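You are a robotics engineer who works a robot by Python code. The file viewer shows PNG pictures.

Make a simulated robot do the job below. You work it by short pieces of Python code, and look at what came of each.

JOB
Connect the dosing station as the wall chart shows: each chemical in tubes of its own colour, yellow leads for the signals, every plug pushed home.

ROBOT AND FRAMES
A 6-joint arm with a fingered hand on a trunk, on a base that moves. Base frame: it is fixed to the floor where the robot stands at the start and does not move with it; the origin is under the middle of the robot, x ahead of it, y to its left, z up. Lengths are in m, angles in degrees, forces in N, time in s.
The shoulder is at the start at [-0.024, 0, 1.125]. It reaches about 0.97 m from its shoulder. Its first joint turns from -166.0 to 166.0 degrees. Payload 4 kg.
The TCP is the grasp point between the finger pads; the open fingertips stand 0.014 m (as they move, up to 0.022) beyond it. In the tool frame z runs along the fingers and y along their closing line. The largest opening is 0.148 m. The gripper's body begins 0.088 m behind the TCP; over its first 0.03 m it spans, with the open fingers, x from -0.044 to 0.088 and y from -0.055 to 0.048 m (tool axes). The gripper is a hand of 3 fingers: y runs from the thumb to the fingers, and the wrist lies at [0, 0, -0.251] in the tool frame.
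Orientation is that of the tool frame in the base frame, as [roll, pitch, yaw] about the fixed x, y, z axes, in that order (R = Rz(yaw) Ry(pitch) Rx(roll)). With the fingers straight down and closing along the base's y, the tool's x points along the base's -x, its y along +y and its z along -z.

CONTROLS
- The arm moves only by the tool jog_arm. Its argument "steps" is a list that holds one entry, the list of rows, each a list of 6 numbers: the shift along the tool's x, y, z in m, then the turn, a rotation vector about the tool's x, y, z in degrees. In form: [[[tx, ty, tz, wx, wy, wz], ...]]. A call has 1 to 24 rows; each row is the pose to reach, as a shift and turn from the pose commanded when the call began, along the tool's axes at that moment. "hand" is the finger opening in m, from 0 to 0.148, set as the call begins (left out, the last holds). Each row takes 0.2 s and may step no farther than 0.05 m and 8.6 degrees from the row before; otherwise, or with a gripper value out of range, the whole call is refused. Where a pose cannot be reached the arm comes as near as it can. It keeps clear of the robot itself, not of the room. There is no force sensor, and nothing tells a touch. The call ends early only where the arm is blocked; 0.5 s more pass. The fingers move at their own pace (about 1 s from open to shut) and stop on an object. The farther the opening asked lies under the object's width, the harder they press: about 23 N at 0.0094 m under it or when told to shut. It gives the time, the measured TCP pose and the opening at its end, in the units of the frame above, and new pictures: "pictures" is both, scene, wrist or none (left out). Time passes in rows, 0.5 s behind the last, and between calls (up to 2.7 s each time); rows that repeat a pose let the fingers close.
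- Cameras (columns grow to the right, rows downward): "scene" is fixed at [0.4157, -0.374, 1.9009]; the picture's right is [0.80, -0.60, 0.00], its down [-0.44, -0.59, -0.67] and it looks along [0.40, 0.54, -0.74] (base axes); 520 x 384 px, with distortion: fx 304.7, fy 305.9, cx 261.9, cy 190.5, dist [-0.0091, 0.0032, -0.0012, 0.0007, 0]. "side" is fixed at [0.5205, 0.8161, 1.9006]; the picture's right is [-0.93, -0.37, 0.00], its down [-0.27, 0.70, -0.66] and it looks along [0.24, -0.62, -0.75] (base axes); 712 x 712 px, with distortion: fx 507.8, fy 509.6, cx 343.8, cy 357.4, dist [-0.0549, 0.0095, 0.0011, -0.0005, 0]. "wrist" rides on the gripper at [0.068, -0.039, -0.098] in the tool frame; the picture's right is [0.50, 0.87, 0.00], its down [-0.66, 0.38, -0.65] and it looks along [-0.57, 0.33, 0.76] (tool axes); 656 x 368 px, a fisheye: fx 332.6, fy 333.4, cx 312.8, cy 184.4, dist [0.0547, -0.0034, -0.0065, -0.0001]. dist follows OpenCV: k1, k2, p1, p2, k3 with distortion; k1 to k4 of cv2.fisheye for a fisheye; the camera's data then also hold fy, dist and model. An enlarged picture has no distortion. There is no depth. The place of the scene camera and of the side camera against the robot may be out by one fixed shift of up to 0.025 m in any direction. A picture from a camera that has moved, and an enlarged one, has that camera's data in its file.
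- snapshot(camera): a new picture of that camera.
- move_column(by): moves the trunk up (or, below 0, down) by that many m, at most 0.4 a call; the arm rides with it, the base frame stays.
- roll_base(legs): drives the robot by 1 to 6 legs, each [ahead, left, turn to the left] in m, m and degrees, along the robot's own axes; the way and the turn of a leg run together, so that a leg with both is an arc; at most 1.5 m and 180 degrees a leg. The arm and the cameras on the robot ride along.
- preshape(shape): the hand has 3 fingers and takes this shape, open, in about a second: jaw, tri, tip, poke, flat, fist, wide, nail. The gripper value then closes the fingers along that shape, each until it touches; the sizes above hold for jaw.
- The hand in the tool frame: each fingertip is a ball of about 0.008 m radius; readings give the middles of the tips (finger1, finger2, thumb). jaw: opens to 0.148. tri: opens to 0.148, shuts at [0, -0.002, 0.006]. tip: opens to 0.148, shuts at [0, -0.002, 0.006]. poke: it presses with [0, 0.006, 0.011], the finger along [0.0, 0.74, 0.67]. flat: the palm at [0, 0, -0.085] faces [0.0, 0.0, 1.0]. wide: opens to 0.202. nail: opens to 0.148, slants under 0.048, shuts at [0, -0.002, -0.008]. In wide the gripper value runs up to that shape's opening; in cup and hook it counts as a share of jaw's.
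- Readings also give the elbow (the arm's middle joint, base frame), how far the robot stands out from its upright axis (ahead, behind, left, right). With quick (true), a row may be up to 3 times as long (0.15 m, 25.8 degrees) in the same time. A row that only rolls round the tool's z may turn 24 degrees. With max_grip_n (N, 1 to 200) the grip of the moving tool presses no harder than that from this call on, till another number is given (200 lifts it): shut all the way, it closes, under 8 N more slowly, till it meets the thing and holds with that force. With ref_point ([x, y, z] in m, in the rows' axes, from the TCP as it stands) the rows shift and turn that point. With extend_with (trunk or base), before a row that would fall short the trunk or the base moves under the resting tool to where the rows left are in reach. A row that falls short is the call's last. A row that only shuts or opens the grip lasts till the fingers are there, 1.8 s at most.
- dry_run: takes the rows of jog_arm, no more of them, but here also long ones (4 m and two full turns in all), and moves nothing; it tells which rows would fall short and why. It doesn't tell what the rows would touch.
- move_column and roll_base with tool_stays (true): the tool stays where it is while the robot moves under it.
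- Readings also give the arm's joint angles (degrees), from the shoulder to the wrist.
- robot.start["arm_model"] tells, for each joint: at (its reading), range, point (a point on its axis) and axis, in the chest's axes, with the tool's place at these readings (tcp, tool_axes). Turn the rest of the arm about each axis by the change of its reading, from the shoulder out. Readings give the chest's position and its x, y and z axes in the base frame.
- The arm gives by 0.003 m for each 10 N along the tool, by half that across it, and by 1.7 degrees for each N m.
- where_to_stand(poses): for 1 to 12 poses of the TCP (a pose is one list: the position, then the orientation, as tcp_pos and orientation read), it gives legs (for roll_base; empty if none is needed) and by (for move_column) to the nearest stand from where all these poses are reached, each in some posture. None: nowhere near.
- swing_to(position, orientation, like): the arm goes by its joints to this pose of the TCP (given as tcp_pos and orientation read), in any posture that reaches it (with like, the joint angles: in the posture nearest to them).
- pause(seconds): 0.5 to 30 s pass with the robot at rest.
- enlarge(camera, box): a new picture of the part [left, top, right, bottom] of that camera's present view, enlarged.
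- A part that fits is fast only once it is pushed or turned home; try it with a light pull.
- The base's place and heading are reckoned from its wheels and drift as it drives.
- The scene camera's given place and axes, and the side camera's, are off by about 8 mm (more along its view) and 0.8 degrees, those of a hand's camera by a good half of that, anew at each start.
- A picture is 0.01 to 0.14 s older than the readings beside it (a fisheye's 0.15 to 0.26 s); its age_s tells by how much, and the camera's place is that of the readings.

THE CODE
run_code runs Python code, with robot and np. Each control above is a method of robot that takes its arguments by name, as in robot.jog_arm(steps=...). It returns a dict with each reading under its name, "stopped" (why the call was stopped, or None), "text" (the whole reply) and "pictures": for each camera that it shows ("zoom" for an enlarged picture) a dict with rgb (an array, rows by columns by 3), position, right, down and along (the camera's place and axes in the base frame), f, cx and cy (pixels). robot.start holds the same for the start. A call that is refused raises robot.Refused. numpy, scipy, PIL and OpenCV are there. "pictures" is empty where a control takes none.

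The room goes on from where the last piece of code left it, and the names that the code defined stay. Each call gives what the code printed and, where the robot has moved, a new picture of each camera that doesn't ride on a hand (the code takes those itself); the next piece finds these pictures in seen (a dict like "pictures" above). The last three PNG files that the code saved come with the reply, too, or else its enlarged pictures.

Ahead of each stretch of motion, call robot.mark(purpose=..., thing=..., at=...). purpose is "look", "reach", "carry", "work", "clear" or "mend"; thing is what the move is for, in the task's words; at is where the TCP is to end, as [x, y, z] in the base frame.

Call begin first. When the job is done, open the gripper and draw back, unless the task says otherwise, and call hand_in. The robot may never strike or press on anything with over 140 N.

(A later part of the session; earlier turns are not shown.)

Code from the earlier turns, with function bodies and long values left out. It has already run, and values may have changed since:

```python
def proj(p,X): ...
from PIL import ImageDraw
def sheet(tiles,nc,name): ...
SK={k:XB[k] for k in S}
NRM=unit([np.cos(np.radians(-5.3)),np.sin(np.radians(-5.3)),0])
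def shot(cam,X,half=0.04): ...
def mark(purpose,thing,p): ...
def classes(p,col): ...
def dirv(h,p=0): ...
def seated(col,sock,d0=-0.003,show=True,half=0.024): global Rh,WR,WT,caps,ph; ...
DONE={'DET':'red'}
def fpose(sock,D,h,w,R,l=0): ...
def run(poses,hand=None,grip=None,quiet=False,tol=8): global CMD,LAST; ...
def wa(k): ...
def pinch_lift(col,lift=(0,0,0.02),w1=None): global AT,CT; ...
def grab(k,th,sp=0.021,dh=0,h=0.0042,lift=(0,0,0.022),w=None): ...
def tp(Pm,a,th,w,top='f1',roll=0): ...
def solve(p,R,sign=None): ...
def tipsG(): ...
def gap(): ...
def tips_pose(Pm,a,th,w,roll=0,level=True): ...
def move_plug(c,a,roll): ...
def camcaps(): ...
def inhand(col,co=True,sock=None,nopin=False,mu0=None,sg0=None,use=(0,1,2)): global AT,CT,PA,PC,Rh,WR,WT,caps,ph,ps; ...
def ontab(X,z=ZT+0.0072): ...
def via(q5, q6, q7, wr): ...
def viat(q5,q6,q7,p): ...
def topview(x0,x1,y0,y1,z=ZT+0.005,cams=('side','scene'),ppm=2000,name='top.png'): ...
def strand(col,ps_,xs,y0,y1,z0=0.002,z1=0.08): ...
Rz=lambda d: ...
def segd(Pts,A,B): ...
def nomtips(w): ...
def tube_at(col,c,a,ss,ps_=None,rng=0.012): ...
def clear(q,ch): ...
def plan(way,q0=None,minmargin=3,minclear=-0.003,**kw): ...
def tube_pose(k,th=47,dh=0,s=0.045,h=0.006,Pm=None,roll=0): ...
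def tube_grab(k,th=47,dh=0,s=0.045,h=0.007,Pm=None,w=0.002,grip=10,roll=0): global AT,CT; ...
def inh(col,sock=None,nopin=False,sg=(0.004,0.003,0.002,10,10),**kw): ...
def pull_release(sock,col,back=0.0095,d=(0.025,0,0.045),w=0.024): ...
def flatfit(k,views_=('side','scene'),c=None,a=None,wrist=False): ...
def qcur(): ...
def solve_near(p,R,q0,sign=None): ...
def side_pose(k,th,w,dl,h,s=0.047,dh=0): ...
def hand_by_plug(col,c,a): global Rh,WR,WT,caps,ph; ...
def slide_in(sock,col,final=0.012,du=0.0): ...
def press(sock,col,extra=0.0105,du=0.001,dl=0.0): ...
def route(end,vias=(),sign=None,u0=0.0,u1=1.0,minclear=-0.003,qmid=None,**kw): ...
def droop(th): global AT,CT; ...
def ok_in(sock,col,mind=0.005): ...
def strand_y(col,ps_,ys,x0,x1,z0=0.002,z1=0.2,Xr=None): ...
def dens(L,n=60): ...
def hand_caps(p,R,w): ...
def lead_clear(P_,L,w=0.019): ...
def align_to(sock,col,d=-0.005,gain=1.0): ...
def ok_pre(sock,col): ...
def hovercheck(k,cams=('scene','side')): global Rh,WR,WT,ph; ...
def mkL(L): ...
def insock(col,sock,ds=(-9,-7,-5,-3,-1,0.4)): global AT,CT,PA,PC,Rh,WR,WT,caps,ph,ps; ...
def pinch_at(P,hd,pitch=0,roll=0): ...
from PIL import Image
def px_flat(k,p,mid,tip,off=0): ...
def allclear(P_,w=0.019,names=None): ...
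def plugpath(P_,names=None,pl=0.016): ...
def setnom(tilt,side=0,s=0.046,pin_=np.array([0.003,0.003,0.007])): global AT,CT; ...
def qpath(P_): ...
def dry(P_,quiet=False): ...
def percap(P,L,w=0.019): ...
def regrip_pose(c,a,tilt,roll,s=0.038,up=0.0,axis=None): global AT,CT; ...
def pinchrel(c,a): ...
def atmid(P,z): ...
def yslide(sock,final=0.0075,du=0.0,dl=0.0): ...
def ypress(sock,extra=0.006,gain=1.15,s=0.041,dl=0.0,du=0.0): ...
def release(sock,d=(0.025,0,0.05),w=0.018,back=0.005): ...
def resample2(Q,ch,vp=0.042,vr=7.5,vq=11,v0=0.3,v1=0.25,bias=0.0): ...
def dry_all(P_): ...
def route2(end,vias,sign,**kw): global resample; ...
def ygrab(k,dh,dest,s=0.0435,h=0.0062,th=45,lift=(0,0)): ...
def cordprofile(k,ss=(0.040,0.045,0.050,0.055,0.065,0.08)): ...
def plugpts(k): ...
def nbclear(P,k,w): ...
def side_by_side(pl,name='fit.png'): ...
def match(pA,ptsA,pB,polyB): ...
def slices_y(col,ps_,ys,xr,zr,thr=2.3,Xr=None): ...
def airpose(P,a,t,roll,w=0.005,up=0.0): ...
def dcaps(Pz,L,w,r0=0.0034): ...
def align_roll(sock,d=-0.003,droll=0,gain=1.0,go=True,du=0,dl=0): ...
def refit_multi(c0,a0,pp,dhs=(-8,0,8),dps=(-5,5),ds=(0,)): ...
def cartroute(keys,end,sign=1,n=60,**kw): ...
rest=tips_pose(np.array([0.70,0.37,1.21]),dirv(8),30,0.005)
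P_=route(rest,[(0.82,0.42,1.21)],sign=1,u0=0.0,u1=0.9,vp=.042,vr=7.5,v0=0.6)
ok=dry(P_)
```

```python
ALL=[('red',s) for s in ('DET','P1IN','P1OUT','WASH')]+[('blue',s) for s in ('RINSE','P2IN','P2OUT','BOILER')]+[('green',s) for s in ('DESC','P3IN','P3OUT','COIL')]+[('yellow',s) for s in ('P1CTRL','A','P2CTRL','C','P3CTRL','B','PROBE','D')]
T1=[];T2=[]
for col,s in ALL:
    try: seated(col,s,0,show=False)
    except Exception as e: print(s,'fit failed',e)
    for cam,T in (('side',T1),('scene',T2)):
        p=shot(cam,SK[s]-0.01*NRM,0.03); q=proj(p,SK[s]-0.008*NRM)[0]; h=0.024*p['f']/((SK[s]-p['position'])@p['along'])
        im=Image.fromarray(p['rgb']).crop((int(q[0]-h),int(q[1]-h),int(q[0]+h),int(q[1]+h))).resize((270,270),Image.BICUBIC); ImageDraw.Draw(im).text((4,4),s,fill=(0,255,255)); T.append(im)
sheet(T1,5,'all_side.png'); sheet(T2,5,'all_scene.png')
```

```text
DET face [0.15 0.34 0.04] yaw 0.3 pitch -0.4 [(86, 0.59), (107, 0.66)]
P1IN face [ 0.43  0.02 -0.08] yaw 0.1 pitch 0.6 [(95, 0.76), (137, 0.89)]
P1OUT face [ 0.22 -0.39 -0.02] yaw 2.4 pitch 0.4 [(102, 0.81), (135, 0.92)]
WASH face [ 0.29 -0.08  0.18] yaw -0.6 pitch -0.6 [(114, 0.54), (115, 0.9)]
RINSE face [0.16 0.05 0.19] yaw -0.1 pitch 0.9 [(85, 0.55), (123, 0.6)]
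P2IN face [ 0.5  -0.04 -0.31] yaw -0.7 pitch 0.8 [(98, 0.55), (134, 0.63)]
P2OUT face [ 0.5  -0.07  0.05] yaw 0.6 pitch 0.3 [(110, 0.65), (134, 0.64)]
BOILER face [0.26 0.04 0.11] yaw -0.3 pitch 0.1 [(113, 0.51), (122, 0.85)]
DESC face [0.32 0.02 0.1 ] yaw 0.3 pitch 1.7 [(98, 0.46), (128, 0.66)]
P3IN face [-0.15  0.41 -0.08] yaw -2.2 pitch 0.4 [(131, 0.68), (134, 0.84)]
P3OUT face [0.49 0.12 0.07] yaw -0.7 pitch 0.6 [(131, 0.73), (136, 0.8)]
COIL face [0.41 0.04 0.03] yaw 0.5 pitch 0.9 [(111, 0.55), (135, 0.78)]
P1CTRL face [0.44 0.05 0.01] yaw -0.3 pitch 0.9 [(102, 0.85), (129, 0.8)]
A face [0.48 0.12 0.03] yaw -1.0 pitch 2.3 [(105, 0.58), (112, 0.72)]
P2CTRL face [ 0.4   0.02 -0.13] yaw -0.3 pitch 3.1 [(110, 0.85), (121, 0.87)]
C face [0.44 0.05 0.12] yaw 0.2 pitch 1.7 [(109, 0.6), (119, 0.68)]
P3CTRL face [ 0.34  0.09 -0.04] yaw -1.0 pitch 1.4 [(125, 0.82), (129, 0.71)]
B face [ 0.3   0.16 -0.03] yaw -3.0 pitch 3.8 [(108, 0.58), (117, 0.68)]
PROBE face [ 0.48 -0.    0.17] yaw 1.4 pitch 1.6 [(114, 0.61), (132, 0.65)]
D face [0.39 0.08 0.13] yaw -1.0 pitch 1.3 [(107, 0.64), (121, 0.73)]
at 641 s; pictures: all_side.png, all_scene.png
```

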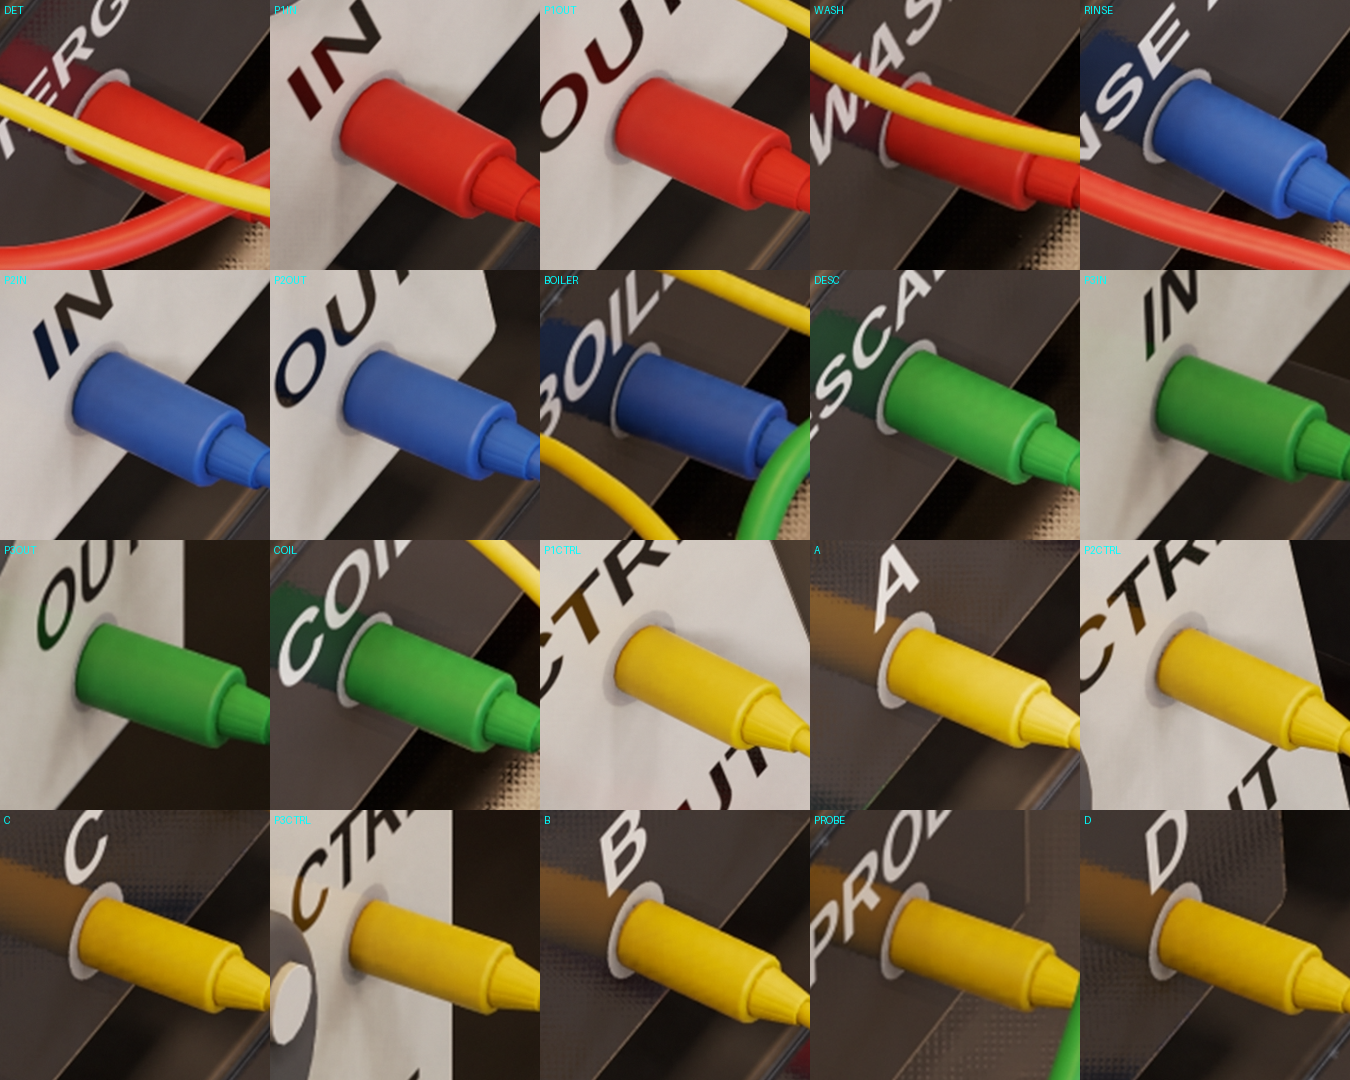

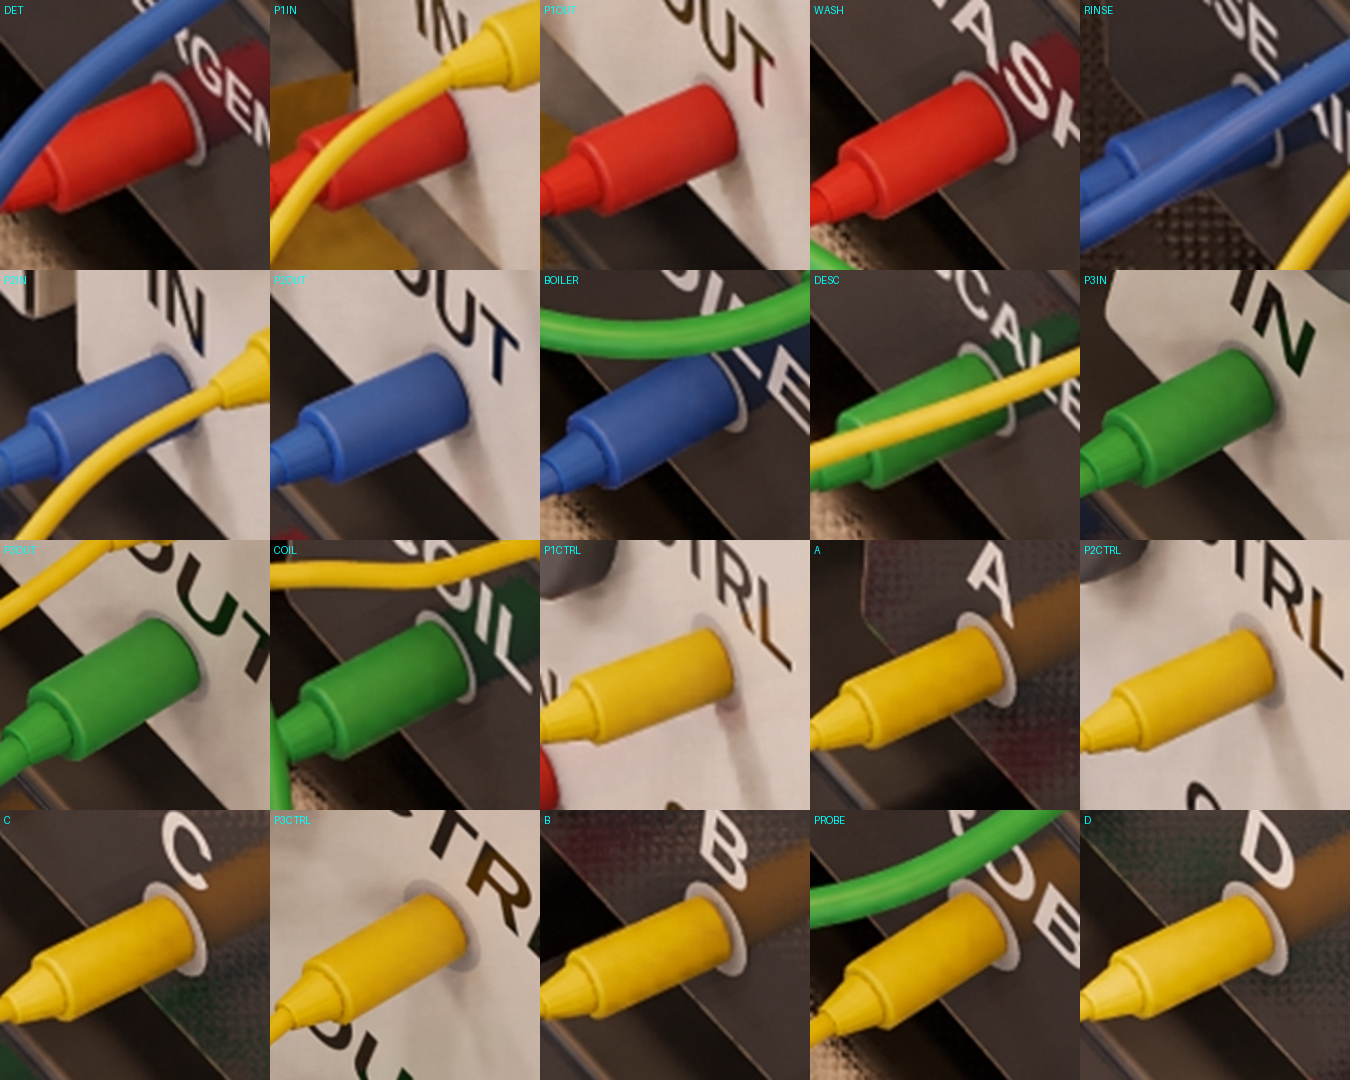

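```python
print({k_:v for k_,v in DONE.items() if not isinstance(v,tuple)})
tl=[]
for s in ('P3IN','P3OUT'):
    for cam in ('side','scene'):
        p=shot(cam,SK[s]-0.005*NRM,0.02); im=Image.fromarray(p['rgb']); q=proj(p,SK[s]-0.004*NRM)[0]; h=0.016*p['f']/((SK[s]-p['position'])@p['along'])
        tl.append(im.crop((int(q[0]-h),int(q[1]-h),int(q[0]+h),int(q[1]+h))).resize((400,400),Image.BICUBIC))
sheet(tl,4,'p3.png')
a_=robot.enlarge(camera='scene',box=[250,0,470,165])['pictures']['zoom']['rgb']; Image.fromarray(a_).resize((1040,780),Image.BICUBIC).save('chart.png')
b_=robot.enlarge(camera='side',box=[130,210,410,540])['pictures']['zoom']['rgb']; c_=robot.enlarge(camera='scene',box=[175,100,375,275])['pictures']['zoom']['rgb']
B_=Image.fromarray(b_); C_=Image.fromarray(c_); B_=B_.resize((int(B_.width*900/B_.height),900),Image.BICUBIC); C_=C_.resize((int(C_.width*900/C_.height),900),Image.BICUBIC)
im=Image.new('RGB',(B_.width+C_.width,900)); im.paste(B_,(0,0)); im.paste(C_,(B_.width,0)); im.save('wiring.png')
```

```text
{'DET': 'red', 'RINSE': 'blue', 'P1IN': 'R1b', 'P2IN': 'B1b', 'DESC': 'G1b', 'P3IN': 'G1a', 'COIL': 'G2a', 'P3OUT': 'G2b', 'WASH': 'R2a', 'P1OUT': 'R2b', 'P2OUT': 'B2a', 'BOILER': 'B2b', 'PROBE': 'Y2a', 'D': 'Y2b', 'P3CTRL': 'Y3a'}
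at 641 s; pictures: p3.png, chart.png
```

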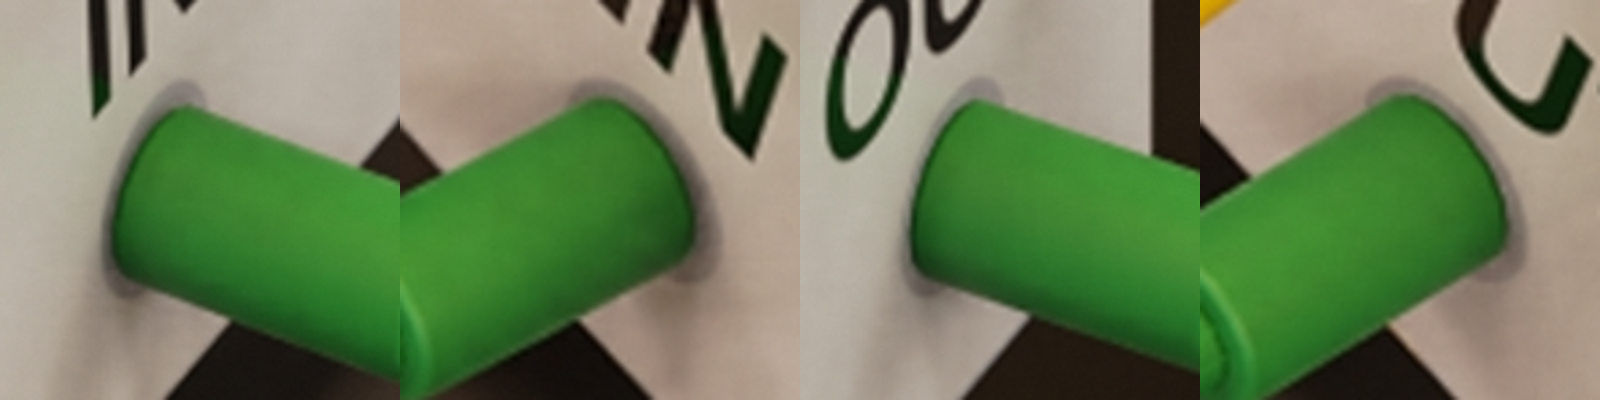

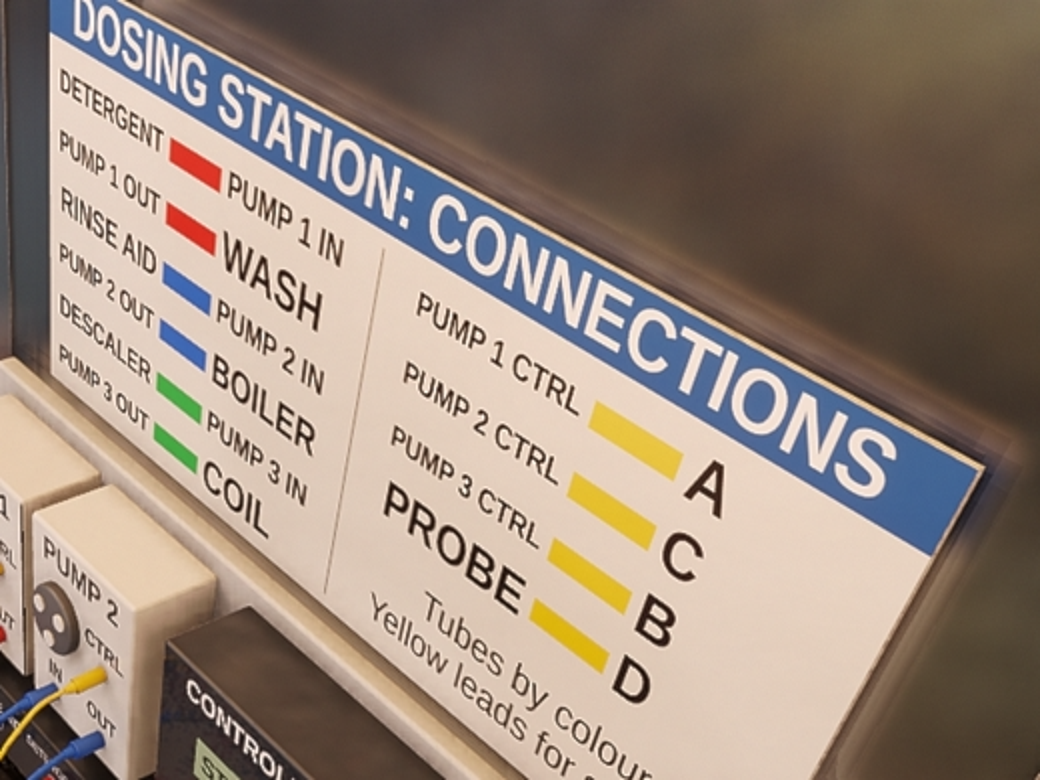

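View /tmp/wiring.png

```text
The path /tmp/wiring.png does not exist. Please provide a valid path.
```

```python
im=Image.open('wiring.png'); im=im.resize((int(im.width*0.85),int(im.height*0.85)),Image.LANCZOS); im.save('w2.png'); print(im.size)
```

```text
(1797, 765)
at 641 s; pictures: w2.png
```

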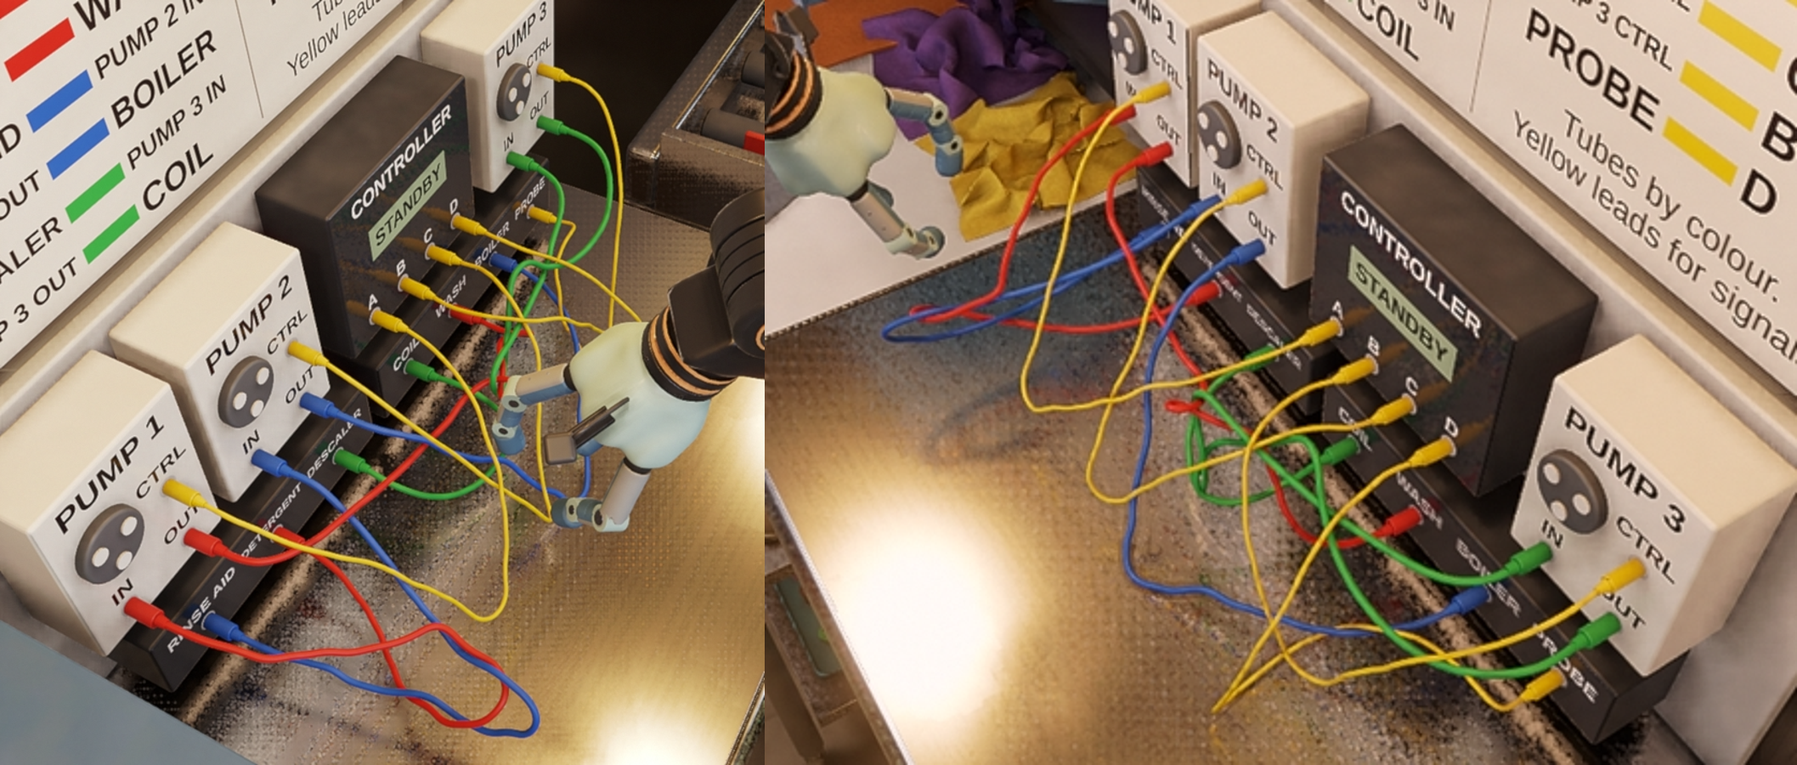

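Request:
hand_in()

```text
Handed in.
```

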